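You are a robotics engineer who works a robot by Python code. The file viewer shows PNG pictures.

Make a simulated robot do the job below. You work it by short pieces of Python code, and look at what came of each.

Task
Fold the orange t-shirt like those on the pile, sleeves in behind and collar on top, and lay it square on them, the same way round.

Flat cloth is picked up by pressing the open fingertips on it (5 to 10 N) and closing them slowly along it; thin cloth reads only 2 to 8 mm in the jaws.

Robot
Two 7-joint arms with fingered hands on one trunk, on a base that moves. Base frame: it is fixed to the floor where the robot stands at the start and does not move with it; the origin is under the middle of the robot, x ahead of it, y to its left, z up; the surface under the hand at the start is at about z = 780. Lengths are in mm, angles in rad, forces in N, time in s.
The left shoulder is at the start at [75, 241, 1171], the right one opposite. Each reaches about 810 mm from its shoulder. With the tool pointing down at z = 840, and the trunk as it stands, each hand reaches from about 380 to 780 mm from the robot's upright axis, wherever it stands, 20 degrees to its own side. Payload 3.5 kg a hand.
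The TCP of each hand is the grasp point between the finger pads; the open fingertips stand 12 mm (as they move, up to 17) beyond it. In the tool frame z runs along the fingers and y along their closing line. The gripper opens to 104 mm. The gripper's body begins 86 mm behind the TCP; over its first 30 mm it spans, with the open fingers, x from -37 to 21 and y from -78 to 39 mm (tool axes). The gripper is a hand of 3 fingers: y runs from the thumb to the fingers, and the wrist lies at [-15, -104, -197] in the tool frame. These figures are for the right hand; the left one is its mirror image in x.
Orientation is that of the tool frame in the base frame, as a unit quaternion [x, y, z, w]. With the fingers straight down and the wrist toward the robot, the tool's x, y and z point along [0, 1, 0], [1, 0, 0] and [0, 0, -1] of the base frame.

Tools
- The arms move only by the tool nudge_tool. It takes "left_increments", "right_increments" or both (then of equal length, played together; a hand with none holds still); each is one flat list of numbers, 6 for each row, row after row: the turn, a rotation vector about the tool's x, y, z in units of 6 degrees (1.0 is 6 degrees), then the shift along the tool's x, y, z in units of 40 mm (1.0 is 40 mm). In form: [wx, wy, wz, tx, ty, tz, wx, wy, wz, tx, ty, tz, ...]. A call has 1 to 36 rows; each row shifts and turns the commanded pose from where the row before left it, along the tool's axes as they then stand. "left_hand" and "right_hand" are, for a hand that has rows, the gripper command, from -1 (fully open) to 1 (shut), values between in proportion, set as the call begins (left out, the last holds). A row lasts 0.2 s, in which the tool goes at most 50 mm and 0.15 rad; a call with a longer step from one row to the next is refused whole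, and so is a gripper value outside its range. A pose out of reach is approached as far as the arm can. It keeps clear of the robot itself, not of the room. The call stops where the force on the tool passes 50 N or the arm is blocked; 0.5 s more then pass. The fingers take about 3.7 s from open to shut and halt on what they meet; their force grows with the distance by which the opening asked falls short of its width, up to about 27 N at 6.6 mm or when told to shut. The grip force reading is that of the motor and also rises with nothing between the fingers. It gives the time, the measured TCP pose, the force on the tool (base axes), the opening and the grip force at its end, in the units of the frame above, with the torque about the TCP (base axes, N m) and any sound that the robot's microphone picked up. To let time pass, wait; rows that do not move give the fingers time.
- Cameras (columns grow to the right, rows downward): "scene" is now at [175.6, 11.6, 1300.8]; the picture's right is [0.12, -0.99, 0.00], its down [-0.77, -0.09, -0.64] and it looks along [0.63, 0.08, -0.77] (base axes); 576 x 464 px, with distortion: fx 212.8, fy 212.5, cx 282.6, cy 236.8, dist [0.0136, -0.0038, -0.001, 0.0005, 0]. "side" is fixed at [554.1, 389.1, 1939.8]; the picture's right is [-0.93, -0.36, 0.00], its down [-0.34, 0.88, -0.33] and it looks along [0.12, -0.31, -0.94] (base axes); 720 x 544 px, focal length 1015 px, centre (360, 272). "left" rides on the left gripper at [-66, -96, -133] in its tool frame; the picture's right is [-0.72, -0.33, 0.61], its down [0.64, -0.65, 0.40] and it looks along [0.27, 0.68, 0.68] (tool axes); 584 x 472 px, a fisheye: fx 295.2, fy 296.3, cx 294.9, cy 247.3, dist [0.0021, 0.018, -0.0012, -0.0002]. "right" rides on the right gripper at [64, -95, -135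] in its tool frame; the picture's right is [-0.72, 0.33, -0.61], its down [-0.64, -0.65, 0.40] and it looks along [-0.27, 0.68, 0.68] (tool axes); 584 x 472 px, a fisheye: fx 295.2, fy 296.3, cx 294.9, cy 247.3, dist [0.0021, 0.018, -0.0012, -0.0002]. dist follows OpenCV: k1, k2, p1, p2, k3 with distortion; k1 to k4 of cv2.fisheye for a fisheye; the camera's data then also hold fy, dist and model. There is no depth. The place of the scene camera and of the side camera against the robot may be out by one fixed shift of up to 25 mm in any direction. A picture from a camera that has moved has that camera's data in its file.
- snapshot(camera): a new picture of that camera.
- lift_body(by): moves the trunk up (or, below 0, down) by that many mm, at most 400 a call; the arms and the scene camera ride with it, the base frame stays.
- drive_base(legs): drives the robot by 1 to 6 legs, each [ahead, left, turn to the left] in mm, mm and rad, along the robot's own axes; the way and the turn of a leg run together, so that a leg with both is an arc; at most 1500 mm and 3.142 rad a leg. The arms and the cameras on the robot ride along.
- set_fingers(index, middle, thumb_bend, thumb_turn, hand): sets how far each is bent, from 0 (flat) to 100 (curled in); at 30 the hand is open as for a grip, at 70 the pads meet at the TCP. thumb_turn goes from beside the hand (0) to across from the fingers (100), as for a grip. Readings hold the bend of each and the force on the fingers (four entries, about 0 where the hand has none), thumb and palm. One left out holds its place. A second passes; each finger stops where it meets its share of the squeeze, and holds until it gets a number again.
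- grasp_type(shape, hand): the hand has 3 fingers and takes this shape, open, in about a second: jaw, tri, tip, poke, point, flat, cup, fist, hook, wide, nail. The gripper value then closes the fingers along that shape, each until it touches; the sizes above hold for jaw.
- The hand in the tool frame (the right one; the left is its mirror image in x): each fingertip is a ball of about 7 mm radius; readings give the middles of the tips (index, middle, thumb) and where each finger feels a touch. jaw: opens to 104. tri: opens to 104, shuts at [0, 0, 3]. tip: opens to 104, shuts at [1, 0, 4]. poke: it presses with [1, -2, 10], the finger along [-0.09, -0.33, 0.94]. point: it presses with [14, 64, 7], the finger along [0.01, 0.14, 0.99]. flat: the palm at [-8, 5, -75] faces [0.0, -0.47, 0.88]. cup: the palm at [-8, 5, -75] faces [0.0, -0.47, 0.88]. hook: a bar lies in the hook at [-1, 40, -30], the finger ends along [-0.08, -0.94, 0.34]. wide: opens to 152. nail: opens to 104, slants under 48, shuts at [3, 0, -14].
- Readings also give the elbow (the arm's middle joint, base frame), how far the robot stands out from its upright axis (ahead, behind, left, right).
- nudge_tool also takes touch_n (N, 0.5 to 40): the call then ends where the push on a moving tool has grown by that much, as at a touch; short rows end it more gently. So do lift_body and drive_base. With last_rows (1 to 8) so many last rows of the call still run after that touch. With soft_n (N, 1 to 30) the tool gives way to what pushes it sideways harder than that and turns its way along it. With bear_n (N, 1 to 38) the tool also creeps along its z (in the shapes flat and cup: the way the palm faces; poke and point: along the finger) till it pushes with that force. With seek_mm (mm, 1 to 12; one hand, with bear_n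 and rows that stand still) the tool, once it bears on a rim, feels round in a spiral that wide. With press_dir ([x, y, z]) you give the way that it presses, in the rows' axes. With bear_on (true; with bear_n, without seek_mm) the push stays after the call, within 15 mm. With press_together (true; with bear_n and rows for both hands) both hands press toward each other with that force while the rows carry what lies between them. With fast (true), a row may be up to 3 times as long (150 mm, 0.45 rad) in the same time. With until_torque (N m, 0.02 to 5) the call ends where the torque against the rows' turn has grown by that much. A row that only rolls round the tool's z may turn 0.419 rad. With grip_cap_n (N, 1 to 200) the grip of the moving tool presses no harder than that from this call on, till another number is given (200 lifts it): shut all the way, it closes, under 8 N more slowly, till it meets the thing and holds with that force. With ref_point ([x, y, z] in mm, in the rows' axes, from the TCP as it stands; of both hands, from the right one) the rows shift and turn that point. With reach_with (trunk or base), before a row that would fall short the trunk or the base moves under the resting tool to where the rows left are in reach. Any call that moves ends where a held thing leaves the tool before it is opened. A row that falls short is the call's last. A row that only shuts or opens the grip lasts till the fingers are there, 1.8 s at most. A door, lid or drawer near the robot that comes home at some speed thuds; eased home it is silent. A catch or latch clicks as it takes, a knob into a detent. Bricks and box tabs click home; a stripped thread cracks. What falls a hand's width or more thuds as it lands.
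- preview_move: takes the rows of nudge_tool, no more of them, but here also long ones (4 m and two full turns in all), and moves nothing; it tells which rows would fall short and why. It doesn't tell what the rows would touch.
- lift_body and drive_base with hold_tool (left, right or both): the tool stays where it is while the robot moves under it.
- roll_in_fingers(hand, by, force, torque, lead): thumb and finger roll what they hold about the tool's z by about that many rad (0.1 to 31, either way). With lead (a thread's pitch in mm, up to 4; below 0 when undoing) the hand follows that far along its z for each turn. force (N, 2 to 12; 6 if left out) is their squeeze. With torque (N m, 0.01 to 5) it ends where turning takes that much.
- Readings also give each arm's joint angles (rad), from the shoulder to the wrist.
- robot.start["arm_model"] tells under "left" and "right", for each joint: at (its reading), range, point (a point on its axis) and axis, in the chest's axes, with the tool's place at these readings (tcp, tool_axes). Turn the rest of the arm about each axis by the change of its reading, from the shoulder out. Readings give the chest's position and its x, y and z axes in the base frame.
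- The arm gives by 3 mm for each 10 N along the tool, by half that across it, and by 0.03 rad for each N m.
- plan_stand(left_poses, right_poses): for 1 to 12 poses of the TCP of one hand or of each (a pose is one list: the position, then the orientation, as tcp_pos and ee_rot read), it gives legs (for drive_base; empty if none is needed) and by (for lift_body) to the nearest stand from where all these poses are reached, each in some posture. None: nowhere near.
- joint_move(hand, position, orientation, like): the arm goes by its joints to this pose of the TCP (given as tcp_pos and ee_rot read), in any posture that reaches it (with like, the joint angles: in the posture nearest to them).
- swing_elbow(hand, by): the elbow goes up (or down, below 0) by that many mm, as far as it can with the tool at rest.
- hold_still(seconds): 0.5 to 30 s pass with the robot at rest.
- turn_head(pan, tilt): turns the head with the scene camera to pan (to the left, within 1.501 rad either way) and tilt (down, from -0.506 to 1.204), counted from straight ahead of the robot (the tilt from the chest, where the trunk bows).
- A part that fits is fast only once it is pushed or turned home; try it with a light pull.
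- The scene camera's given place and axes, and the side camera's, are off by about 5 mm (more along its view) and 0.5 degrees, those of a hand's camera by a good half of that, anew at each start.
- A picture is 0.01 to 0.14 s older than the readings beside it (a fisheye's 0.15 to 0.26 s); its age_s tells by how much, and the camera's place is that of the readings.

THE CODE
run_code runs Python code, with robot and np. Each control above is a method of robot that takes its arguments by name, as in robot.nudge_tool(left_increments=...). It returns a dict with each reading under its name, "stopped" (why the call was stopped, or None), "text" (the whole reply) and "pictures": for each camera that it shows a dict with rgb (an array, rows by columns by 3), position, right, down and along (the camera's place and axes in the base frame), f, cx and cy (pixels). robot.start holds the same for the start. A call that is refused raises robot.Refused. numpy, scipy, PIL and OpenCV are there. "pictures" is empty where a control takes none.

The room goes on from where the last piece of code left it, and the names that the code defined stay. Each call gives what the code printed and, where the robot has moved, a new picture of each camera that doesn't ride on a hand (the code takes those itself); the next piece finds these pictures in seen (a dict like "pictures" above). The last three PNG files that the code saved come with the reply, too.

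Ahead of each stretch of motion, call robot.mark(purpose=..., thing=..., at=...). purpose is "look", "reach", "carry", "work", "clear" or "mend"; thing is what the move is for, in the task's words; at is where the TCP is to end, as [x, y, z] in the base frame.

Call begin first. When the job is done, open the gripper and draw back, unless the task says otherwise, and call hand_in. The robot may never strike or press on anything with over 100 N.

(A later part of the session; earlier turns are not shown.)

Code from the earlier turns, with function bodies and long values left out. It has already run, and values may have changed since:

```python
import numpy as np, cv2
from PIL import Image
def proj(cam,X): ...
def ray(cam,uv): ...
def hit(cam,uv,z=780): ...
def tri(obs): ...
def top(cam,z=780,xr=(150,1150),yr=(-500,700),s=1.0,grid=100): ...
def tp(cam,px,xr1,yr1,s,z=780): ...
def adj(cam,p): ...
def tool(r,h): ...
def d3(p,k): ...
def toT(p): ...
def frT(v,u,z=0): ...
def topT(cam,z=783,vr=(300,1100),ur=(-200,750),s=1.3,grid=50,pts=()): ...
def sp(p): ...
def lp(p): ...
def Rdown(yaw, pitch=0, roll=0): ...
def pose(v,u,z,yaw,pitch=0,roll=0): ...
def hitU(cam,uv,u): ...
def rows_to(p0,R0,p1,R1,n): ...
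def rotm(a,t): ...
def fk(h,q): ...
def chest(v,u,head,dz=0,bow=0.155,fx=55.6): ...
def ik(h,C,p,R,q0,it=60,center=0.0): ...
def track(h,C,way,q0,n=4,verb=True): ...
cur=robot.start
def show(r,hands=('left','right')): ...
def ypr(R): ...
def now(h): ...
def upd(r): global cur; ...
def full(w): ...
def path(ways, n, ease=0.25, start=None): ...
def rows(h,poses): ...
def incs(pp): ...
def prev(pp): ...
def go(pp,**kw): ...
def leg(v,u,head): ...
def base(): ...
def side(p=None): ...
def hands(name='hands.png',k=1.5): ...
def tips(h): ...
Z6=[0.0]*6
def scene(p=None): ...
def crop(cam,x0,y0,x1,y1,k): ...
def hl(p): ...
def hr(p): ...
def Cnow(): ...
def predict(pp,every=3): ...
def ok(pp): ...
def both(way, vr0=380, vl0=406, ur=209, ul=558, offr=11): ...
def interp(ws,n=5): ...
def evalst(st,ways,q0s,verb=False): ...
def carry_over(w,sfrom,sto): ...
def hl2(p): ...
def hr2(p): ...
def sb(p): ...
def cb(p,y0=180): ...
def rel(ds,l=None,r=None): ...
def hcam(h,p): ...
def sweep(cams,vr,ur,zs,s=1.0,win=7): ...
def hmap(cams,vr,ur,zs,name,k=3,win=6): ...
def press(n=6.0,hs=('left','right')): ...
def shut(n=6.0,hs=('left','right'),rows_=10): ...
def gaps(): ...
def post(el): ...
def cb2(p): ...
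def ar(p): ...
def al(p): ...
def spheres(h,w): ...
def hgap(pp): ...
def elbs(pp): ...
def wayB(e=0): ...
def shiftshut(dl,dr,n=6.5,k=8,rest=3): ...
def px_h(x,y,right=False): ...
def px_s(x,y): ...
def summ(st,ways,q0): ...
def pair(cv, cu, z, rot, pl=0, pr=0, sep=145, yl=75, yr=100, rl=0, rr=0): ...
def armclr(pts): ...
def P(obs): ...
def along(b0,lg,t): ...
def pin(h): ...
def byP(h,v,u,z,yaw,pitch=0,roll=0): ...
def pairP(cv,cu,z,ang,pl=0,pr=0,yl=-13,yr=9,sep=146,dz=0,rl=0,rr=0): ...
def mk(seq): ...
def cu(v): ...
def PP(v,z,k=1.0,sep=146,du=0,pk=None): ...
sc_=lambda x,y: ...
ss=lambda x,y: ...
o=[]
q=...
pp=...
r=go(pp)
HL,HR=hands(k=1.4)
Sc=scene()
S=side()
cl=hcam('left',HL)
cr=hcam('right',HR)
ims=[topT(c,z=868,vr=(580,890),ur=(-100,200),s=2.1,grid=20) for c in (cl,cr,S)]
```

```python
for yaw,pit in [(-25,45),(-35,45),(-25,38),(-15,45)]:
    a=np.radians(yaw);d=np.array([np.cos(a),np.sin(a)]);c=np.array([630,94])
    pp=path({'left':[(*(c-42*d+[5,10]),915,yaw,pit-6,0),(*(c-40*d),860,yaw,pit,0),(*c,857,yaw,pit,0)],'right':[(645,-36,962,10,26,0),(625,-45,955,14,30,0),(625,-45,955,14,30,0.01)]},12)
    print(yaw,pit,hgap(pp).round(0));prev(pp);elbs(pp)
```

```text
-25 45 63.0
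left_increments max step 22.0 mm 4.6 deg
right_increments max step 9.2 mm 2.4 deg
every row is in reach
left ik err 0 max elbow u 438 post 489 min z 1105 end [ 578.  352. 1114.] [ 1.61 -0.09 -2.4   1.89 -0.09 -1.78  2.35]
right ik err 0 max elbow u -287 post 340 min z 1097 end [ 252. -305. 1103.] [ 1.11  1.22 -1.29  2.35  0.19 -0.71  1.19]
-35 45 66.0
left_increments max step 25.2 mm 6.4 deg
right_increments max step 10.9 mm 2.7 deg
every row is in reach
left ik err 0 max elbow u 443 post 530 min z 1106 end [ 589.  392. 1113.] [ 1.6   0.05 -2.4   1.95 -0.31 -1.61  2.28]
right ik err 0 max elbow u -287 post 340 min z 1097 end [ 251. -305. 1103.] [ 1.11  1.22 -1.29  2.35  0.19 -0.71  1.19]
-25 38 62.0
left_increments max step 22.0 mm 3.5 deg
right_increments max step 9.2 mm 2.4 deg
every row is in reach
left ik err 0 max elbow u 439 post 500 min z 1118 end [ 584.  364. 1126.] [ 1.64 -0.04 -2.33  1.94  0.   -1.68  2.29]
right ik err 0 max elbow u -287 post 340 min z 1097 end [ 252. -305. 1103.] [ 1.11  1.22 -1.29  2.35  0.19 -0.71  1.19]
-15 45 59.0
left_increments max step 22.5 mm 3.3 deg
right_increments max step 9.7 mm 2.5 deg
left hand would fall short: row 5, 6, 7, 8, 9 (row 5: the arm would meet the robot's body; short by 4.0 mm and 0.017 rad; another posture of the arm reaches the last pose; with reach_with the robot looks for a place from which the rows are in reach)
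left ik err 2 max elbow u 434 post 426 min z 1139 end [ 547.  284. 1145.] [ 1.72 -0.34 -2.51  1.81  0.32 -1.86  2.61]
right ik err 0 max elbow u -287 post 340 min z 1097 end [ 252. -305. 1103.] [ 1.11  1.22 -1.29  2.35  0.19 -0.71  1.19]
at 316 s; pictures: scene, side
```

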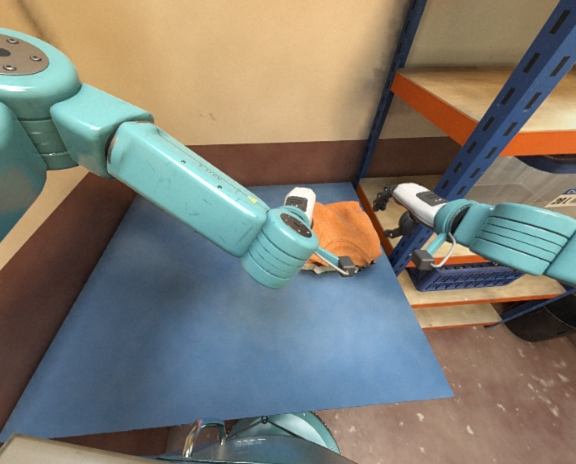

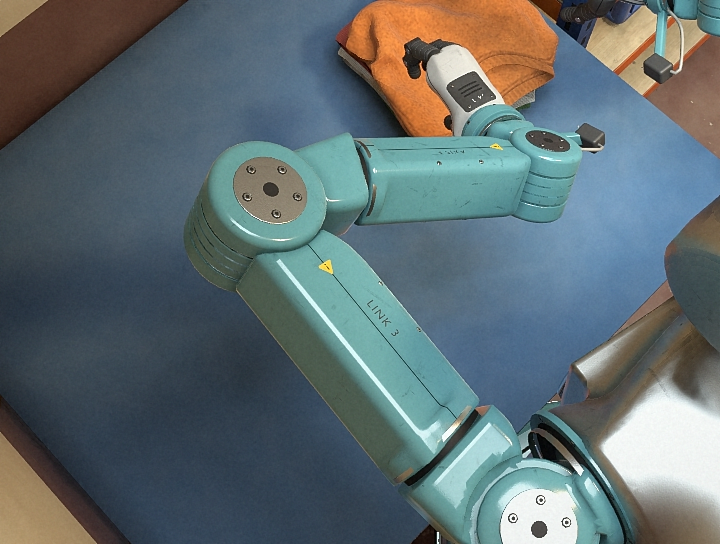

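```python
robot.mark(purpose='mend',thing='orange t-shirt',at=[float(x) for x in frT(630,94,857)])
yaw,pit=-28,43;a=np.radians(yaw);d=np.array([np.cos(a),np.sin(a)]);c=np.array([630,94])
pp=path({'left':[(*(c-42*d+[5,10]),915,yaw,pit-6,0),(*(c-36*d),860,yaw,pit,0)],'right':[(645,-36,962,10,26,0),(625,-45,950,14,30,0)]},10)
prev(pp)
r=go(pp,left_hand=0.3,right_hand=0.2)
HL,HR=hands(k=1.4);cl=hcam('left',HL);cr=hcam('right',HR)
Image.fromarray(HL['rgb'][120:440,260:584]).resize((324*4,320*4),Image.LANCZOS).save('l.png')
Image.fromarray(HR['rgb'][120:440,0:324]).resize((324*4,320*4),Image.LANCZOS).save('r.png')
print(np.round(tips('left')))
```

```text
left_increments max step 20.2 mm 4.7 deg
right_increments max step 8.0 mm 1.8 deg
every row is in reach
t 318.5 stopped None
  left [598.1 111.2 859.6] ypr [-27.7  42.5   0.2] F [2.5, -0.1, 0.9] w 37.1 gf 0.0 elb [ 569.  435. 1035.] q [ 1.31  0.2  -2.11  2.04 -0.44 -1.72  1.91]
  right [625.  -44.7 949.7] ypr [14.  29.7  0.2] F [0.1, 0.8, 0.8] w 42.2 gf 0.0 elb [ 252. -305. 1101.] q [ 1.1   1.22 -1.29  2.34  0.18 -0.71  1.19]
[[614.  96. 874.]
 [622. 111. 873.]
 [583. 119. 840.]]
at 319 s; pictures: scene, side, hands.png, l.png, r.png
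```

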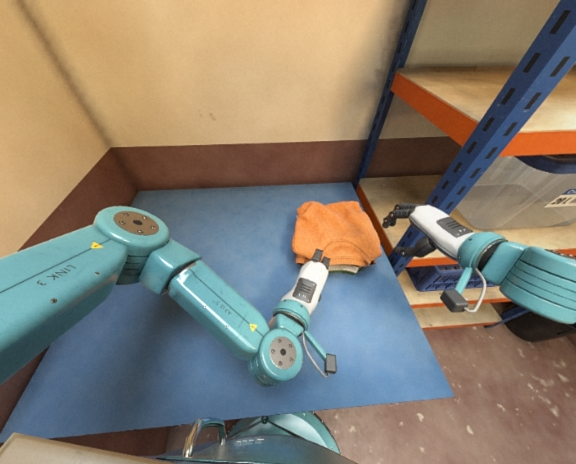

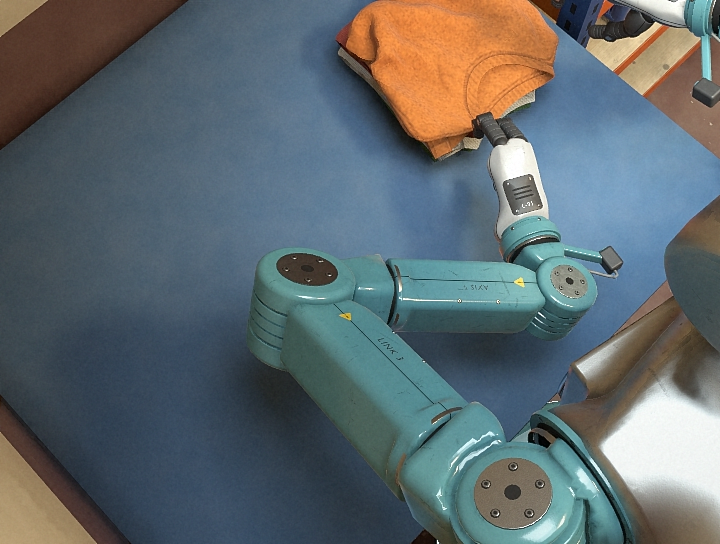

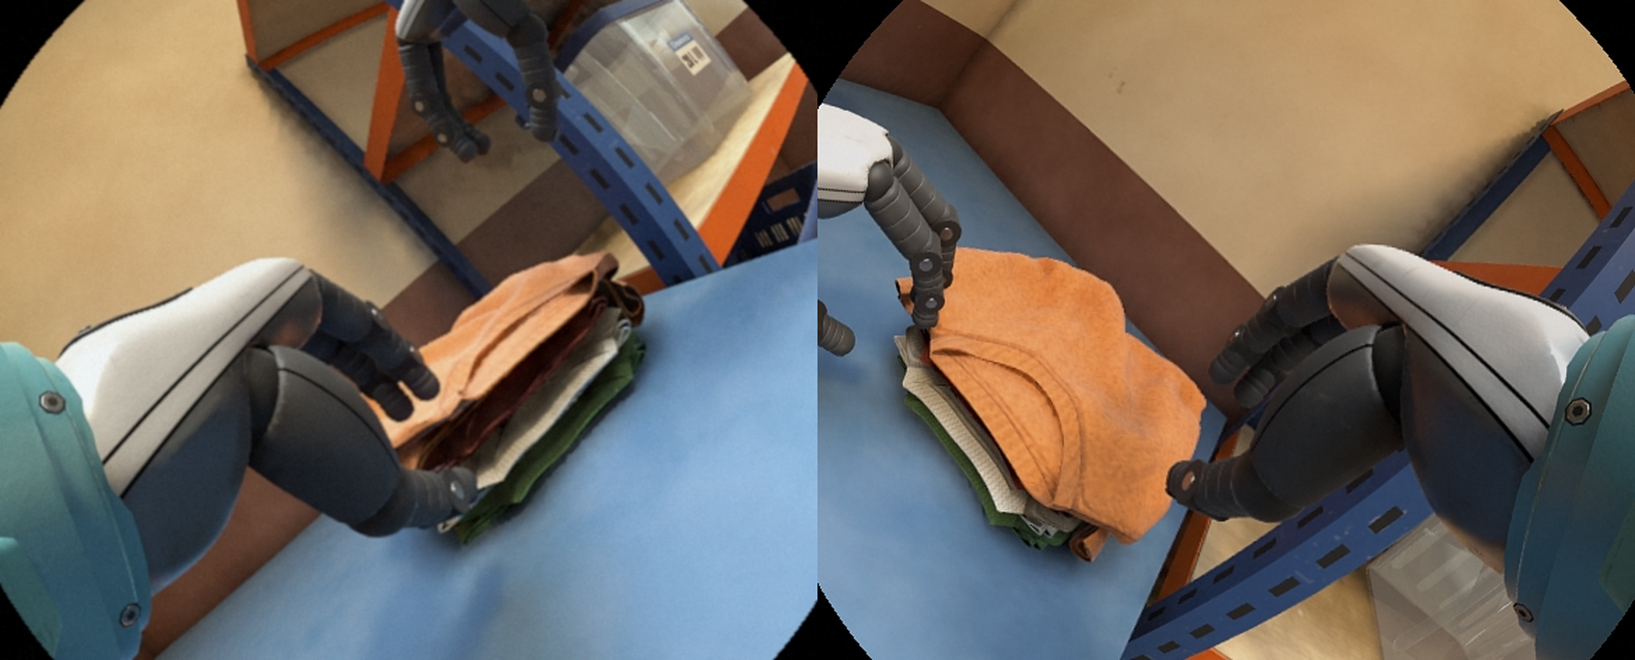

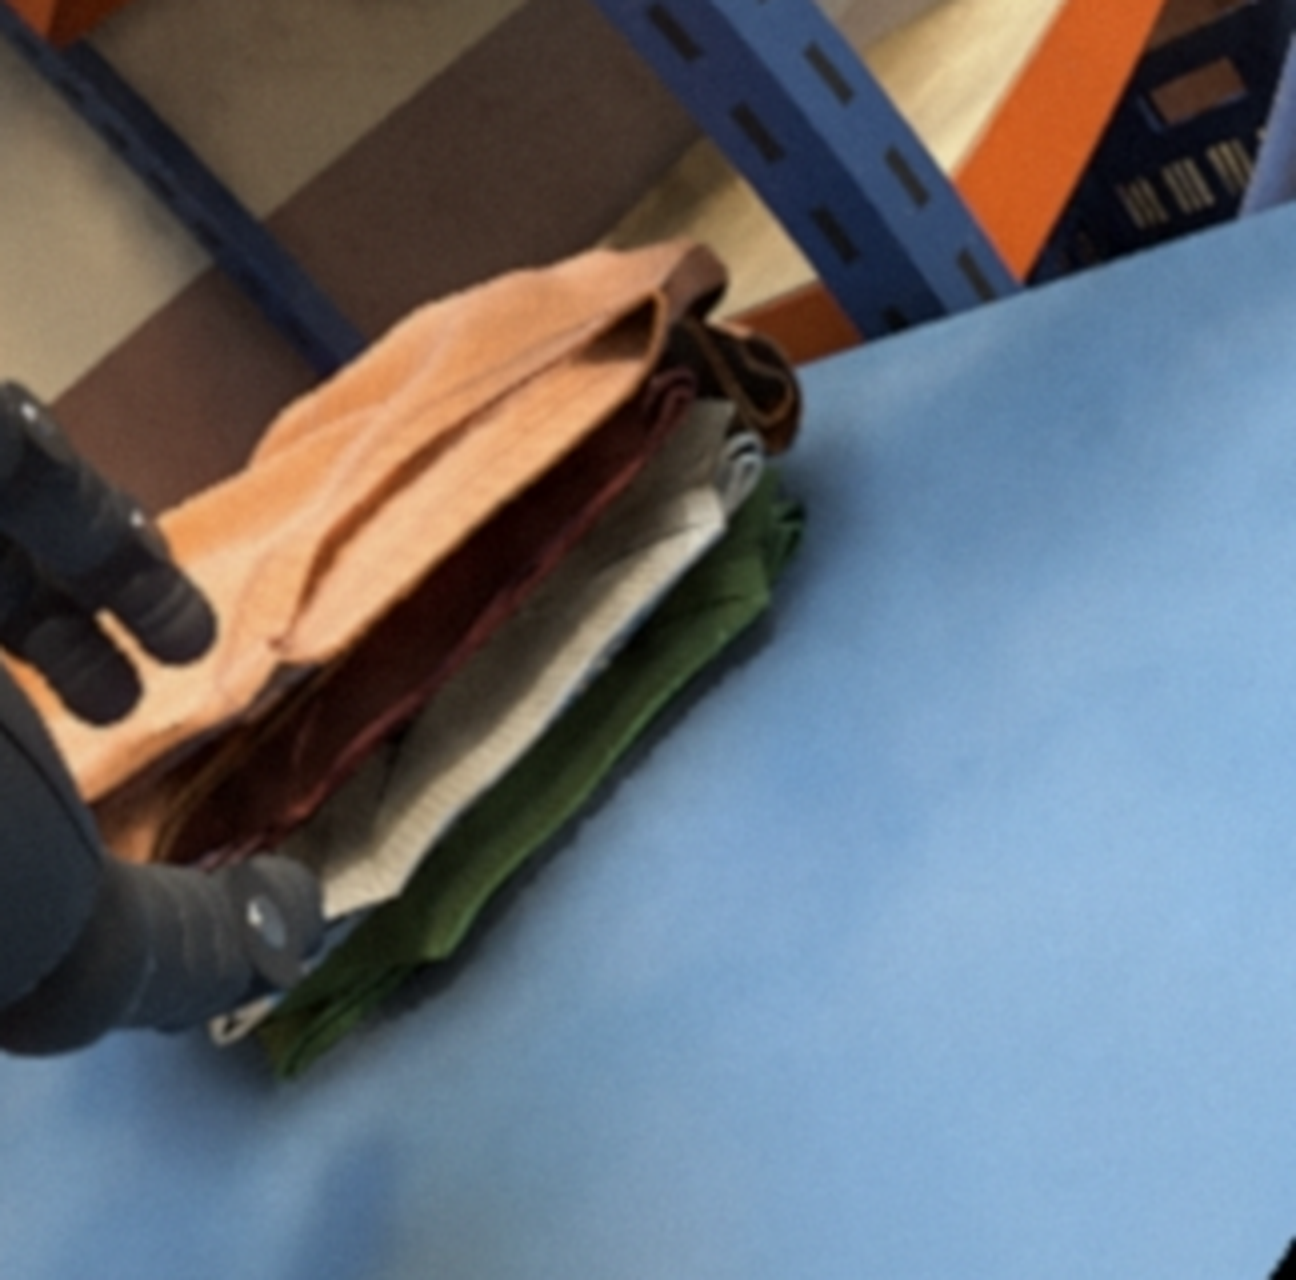

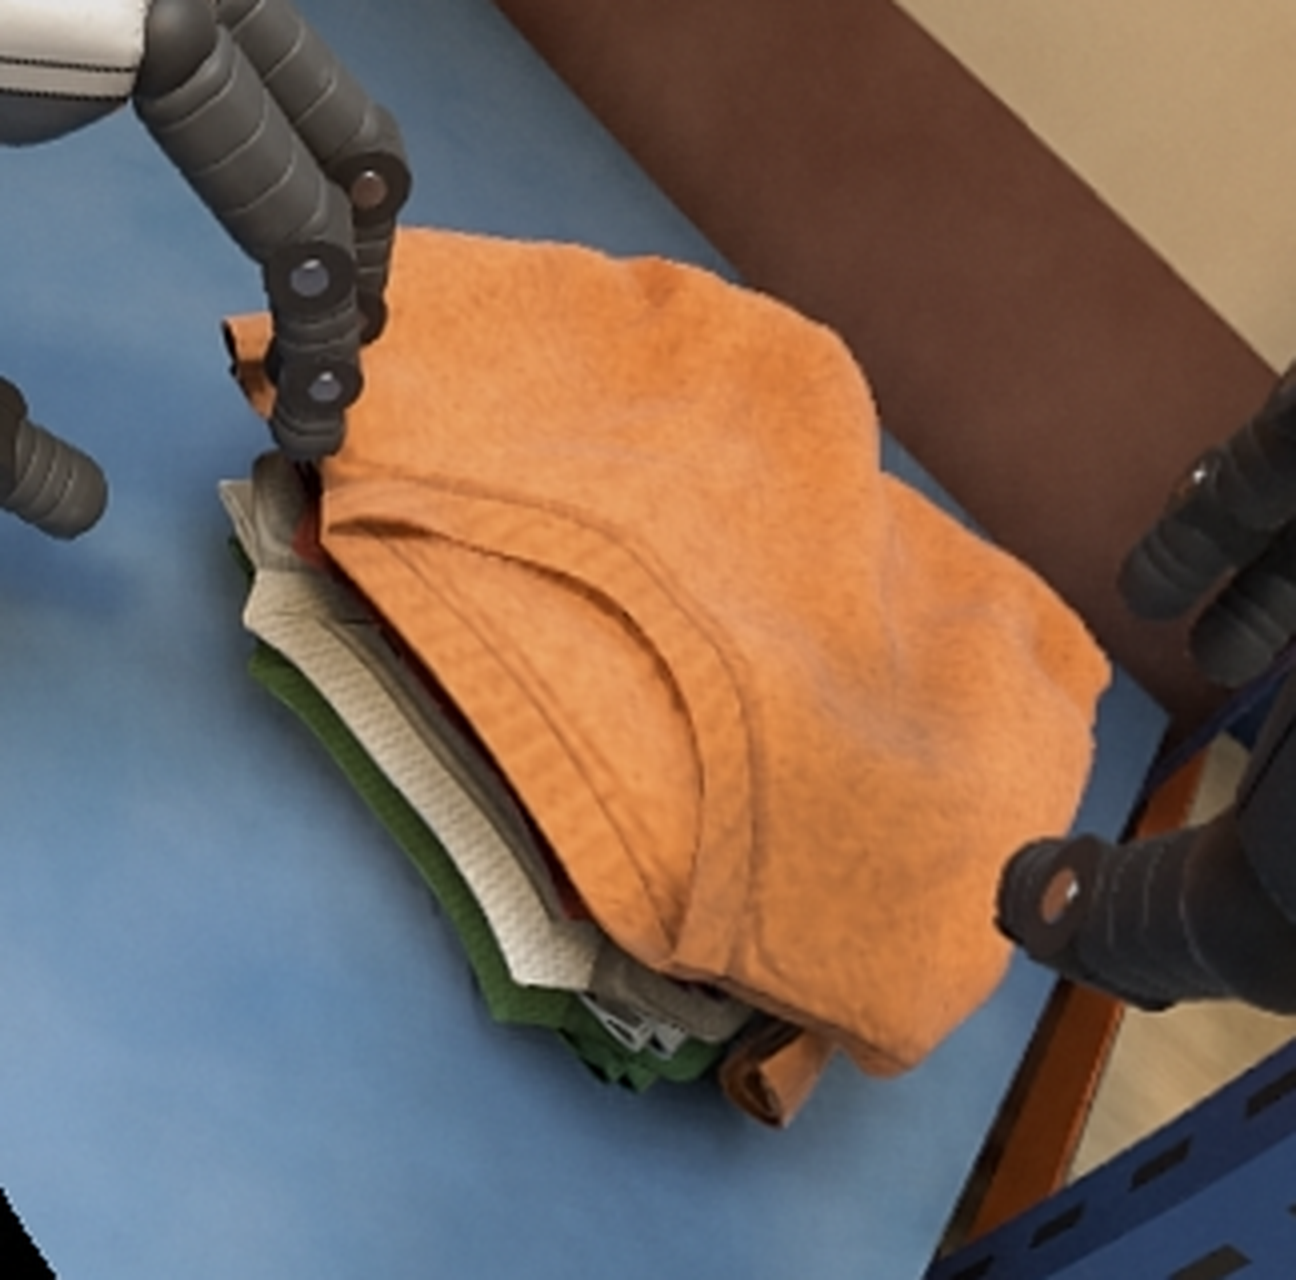

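```python
S=side()
l_=lambda x,y:(260+x/4,120+y/4);r_=lambda x,y:(x/4,120+y/4)
for n,a,b in [('L tip',(295,662),(322,532)),('L seam',(235,705),(325,468)),('R tip',(662,295),(668,970)),('R sh',(720,265),(895,1075)),('red L tip',(300,820),(295,550)),('white L tip',(398,892),(246,620)),('white R tip',(722,520),(515,980)),('hem R',(797,420),(778,1128))]:
    print(n,P([(cl,l_(*a)),(cr,r_(*b))]))
for p in [(160,850),(200,775),(260,725),(330,665)]:
    print(p,[toT(hit(cl,l_(*p),z)).round(0).tolist() for z in (840,845,850)])
print(toT(cl['position']).round(0),toT(cr['position']).round(0))
Image.fromarray(S['rgb'][0:200,320:600]).resize((280*5,200*5),Image.LANCZOS).save('side.png')
```

```text
L tip (array([617.,  85., 852.]), array([0.9, 0.9]))
L seam (array([625.,  97., 854.]), array([2.3, 2.3]))
R tip (array([615., -21., 849.]), array([0.1, 0.1]))
R sh (array([654., -73., 833.]), array([0.1, 0.1]))
red L tip (array([632., 100., 826.]), array([0., 0.]))
white L tip (array([623.,  98., 807.]), array([1., 1.]))
white R tip (array([618.,  -1., 807.]), array([0.3, 0.3]))
hem R (array([658., -67., 788.]), array([1., 1.]))
(160, 850) [[635.0, 122.0, 840.0], [617.0, 122.0, 845.0], [598.0, 123.0, 850.0]]
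(200, 775) [[655.0, 105.0, 840.0], [635.0, 107.0, 845.0], [614.0, 109.0, 850.0]]
(260, 725) [[650.0, 90.0, 840.0], [630.0, 94.0, 845.0], [610.0, 97.0, 850.0]]
(330, 665) [[644.0, 73.0, 840.0], [624.0, 78.0, 845.0], [605.0, 83.0, 850.0]]
[426. 127. 896.] [ 463.  -20. 1018.]
at 319 s; pictures: side.png
```

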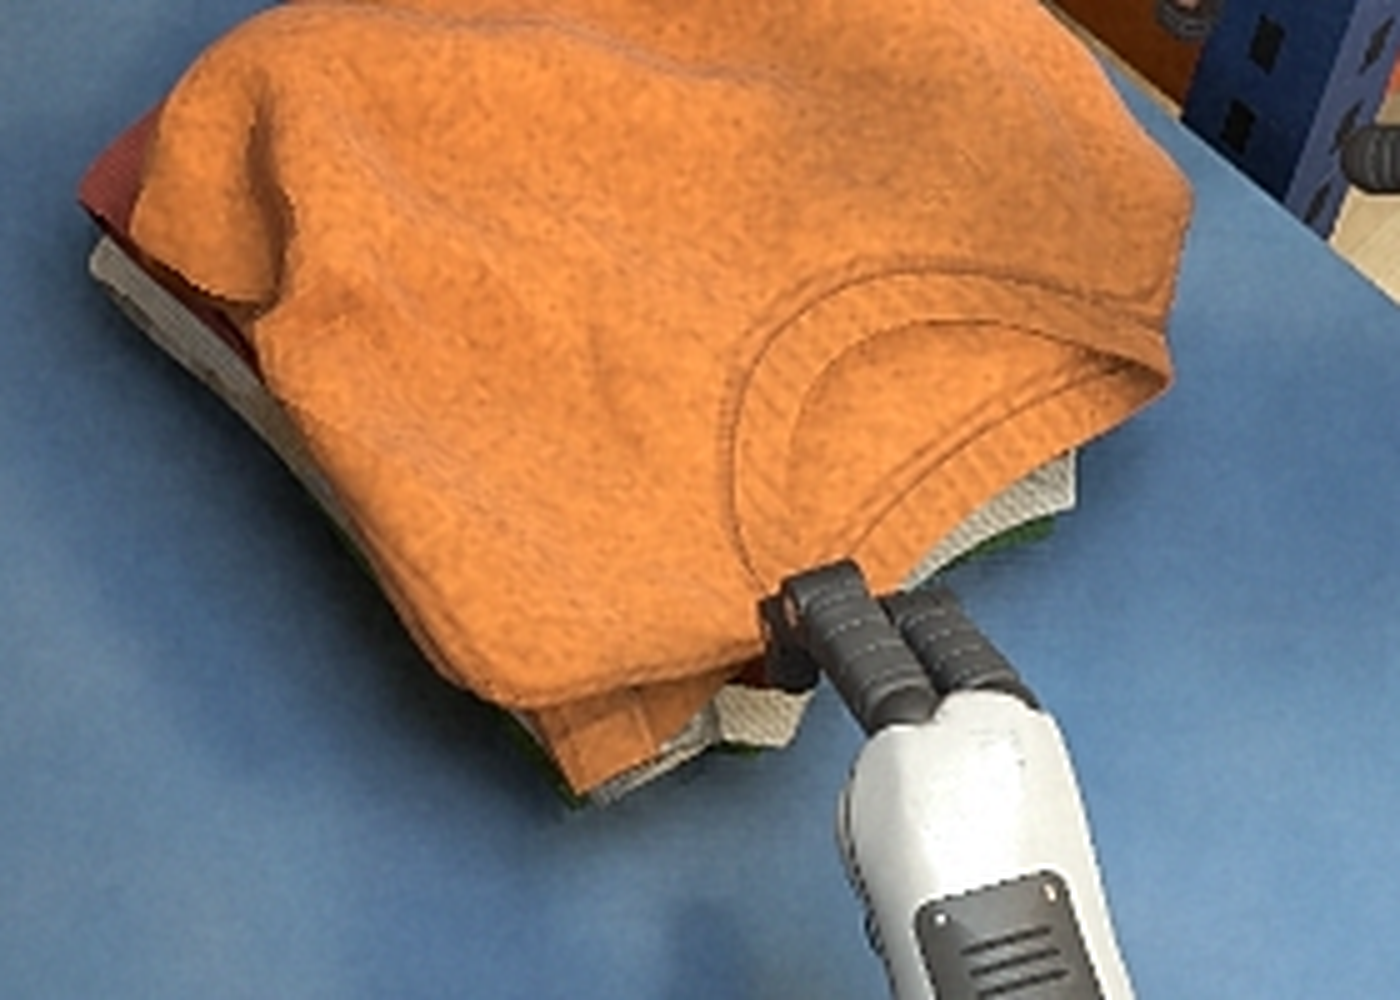

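```python
import time
print(now('left'),now('right'),base())
sd=side();sc=scene();a,b=hands(k=1.4)
Image.fromarray(topT(sd,850,(520,920),(-140,260),2.2,grid=50)).save('top.png')
Image.fromarray(sc['rgb']).resize((1152,928),Image.LANCZOS).save('scene.png')
```

```text
[ 5.98098610e+02  1.11240247e+02  8.59600000e+02 -2.77393346e+01
  4.25467941e+01  1.83009482e-01] [ 6.25000966e+02 -4.47324535e+01  9.49700000e+02  1.40358631e+01
  2.96911422e+01  2.41165083e-01] [178.  237.8 -11.7]
at 319 s; pictures: hands.png, top.png, scene.png
```

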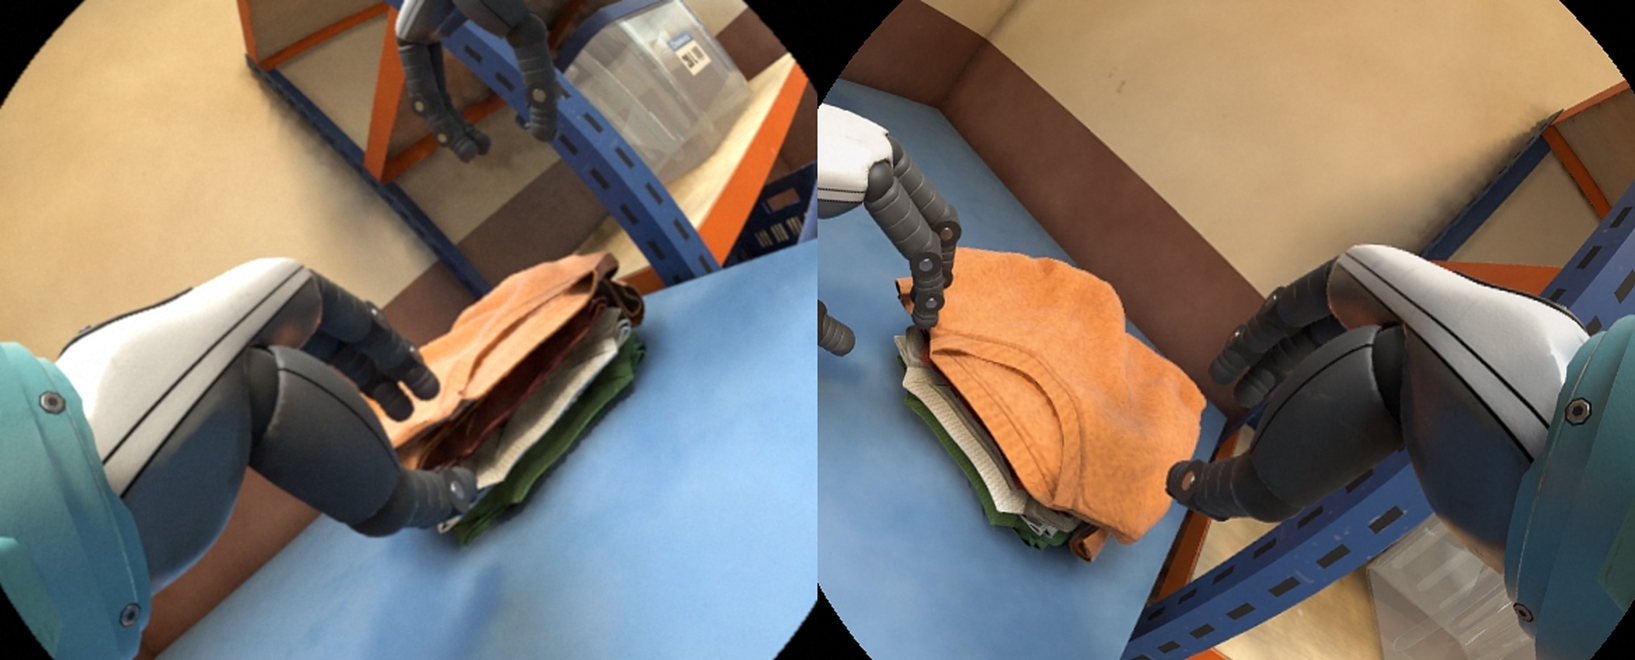

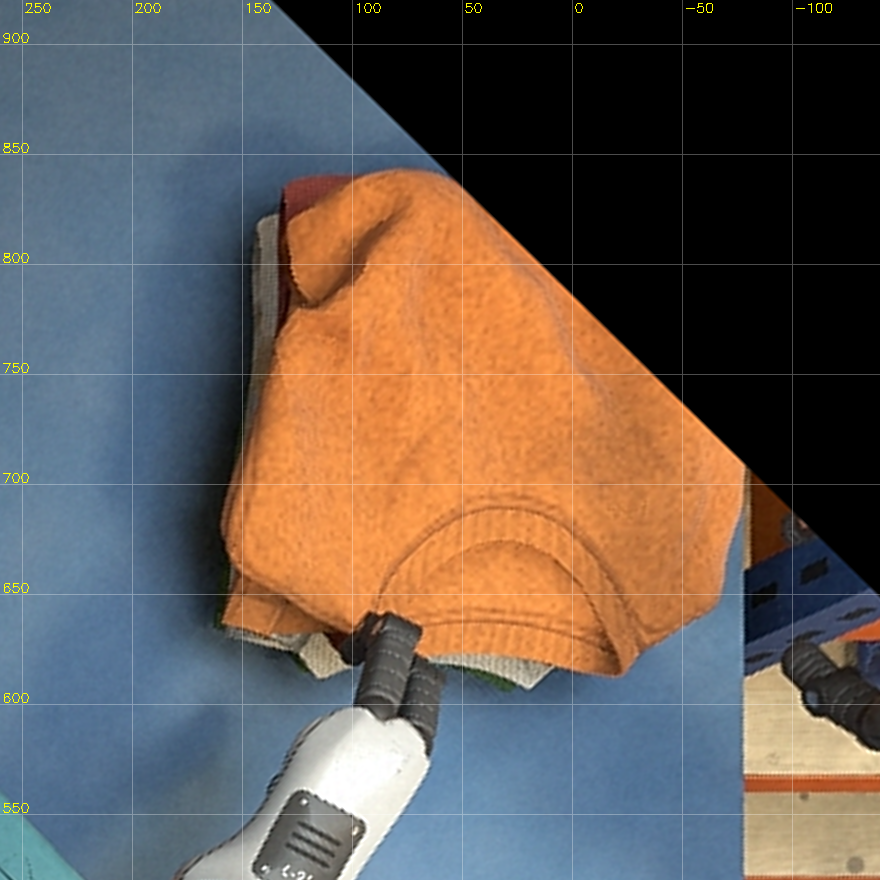

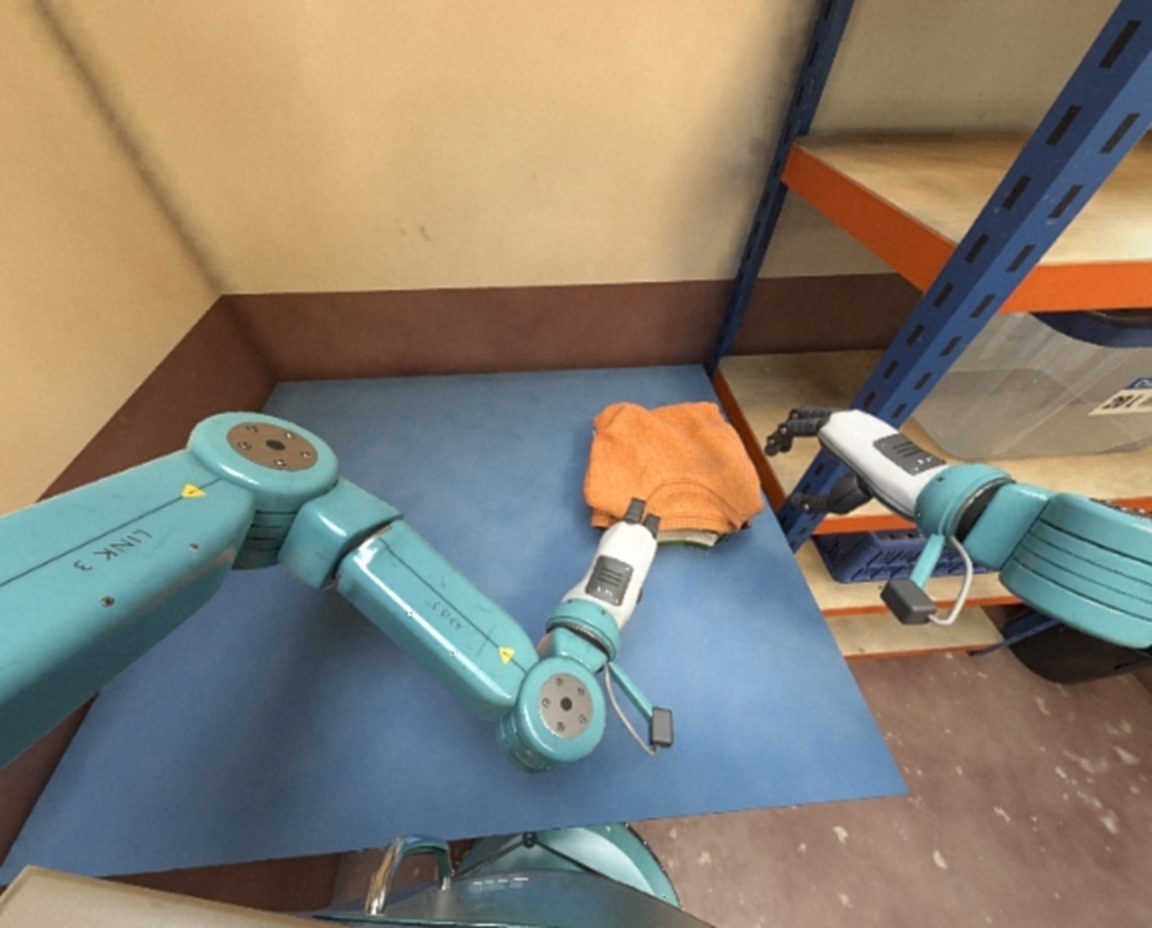

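```python
import os,glob
print(os.getcwd())
for f in sorted(glob.glob('*.png'),key=os.path.getmtime): print(f,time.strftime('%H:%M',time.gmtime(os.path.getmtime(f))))
pics=[(k,v['rgb'].shape,np.round(toT(v['position']))) for k,v in globals().items() if isinstance(v,dict) and 'rgb' in v]
for p in pics: print(p)
```

```text
/workdir/runs/start0
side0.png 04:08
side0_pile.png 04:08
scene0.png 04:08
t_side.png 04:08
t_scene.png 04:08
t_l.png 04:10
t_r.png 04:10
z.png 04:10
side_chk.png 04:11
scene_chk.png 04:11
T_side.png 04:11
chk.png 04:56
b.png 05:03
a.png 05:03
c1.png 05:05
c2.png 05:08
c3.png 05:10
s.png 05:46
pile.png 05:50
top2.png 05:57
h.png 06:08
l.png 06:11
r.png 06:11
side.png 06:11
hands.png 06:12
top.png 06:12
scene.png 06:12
('v', (544, 720, 3), array([ 340.,  585., 1940.]))
('a', (472, 584, 3), array([425., 127., 893.]))
('b', (472, 584, 3), array([ 465.,  -18., 1020.]))
('cc', (464, 576, 3), array([ 157.,   93., 1300.]))
('SIDE0', (544, 720, 3), array([ 330.,  584., 1932.]))
('SC0', (464, 576, 3), array([ 157.,   93., 1300.]))
('L0', (472, 584, 3), array([ 250.,  282., 1116.]))
('R0', (472, 584, 3), array([ 358.,   76., 1057.]))
('HL', (472, 584, 3), array([425., 127., 893.]))
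('HR', (472, 584, 3), array([ 465.,  -18., 1020.]))
('S', (544, 720, 3), array([ 330.,  584., 1932.]))
('SCp', (464, 576, 3), array([ 227.,  119., 1301.]))
('SC', (464, 576, 3), array([ 224.,  191., 1300.]))
('cl', (472, 584, 3), array([426., 127., 896.]))
('CL', (472, 584, 3), array([ 321.,  462., 1311.]))
('CR', (472, 584, 3), array([ 522.,  415., 1243.]))
('Sc', (464, 576, 3), array([ 357.,  218., 1300.]))
('cr', (472, 584, 3), array([ 463.,  -20., 1018.]))
('S0', (544, 720, 3), array([ 330.,  584., 1932.]))
('Sc0', (464, 576, 3), array([ 231.,   97., 1299.]))
('sd', (544, 720, 3), array([ 330.,  584., 1932.]))
('sc', (464, 576, 3), array([ 357.,  218., 1300.]))
at 319 s; pictures: none, as the robot has not moved
```

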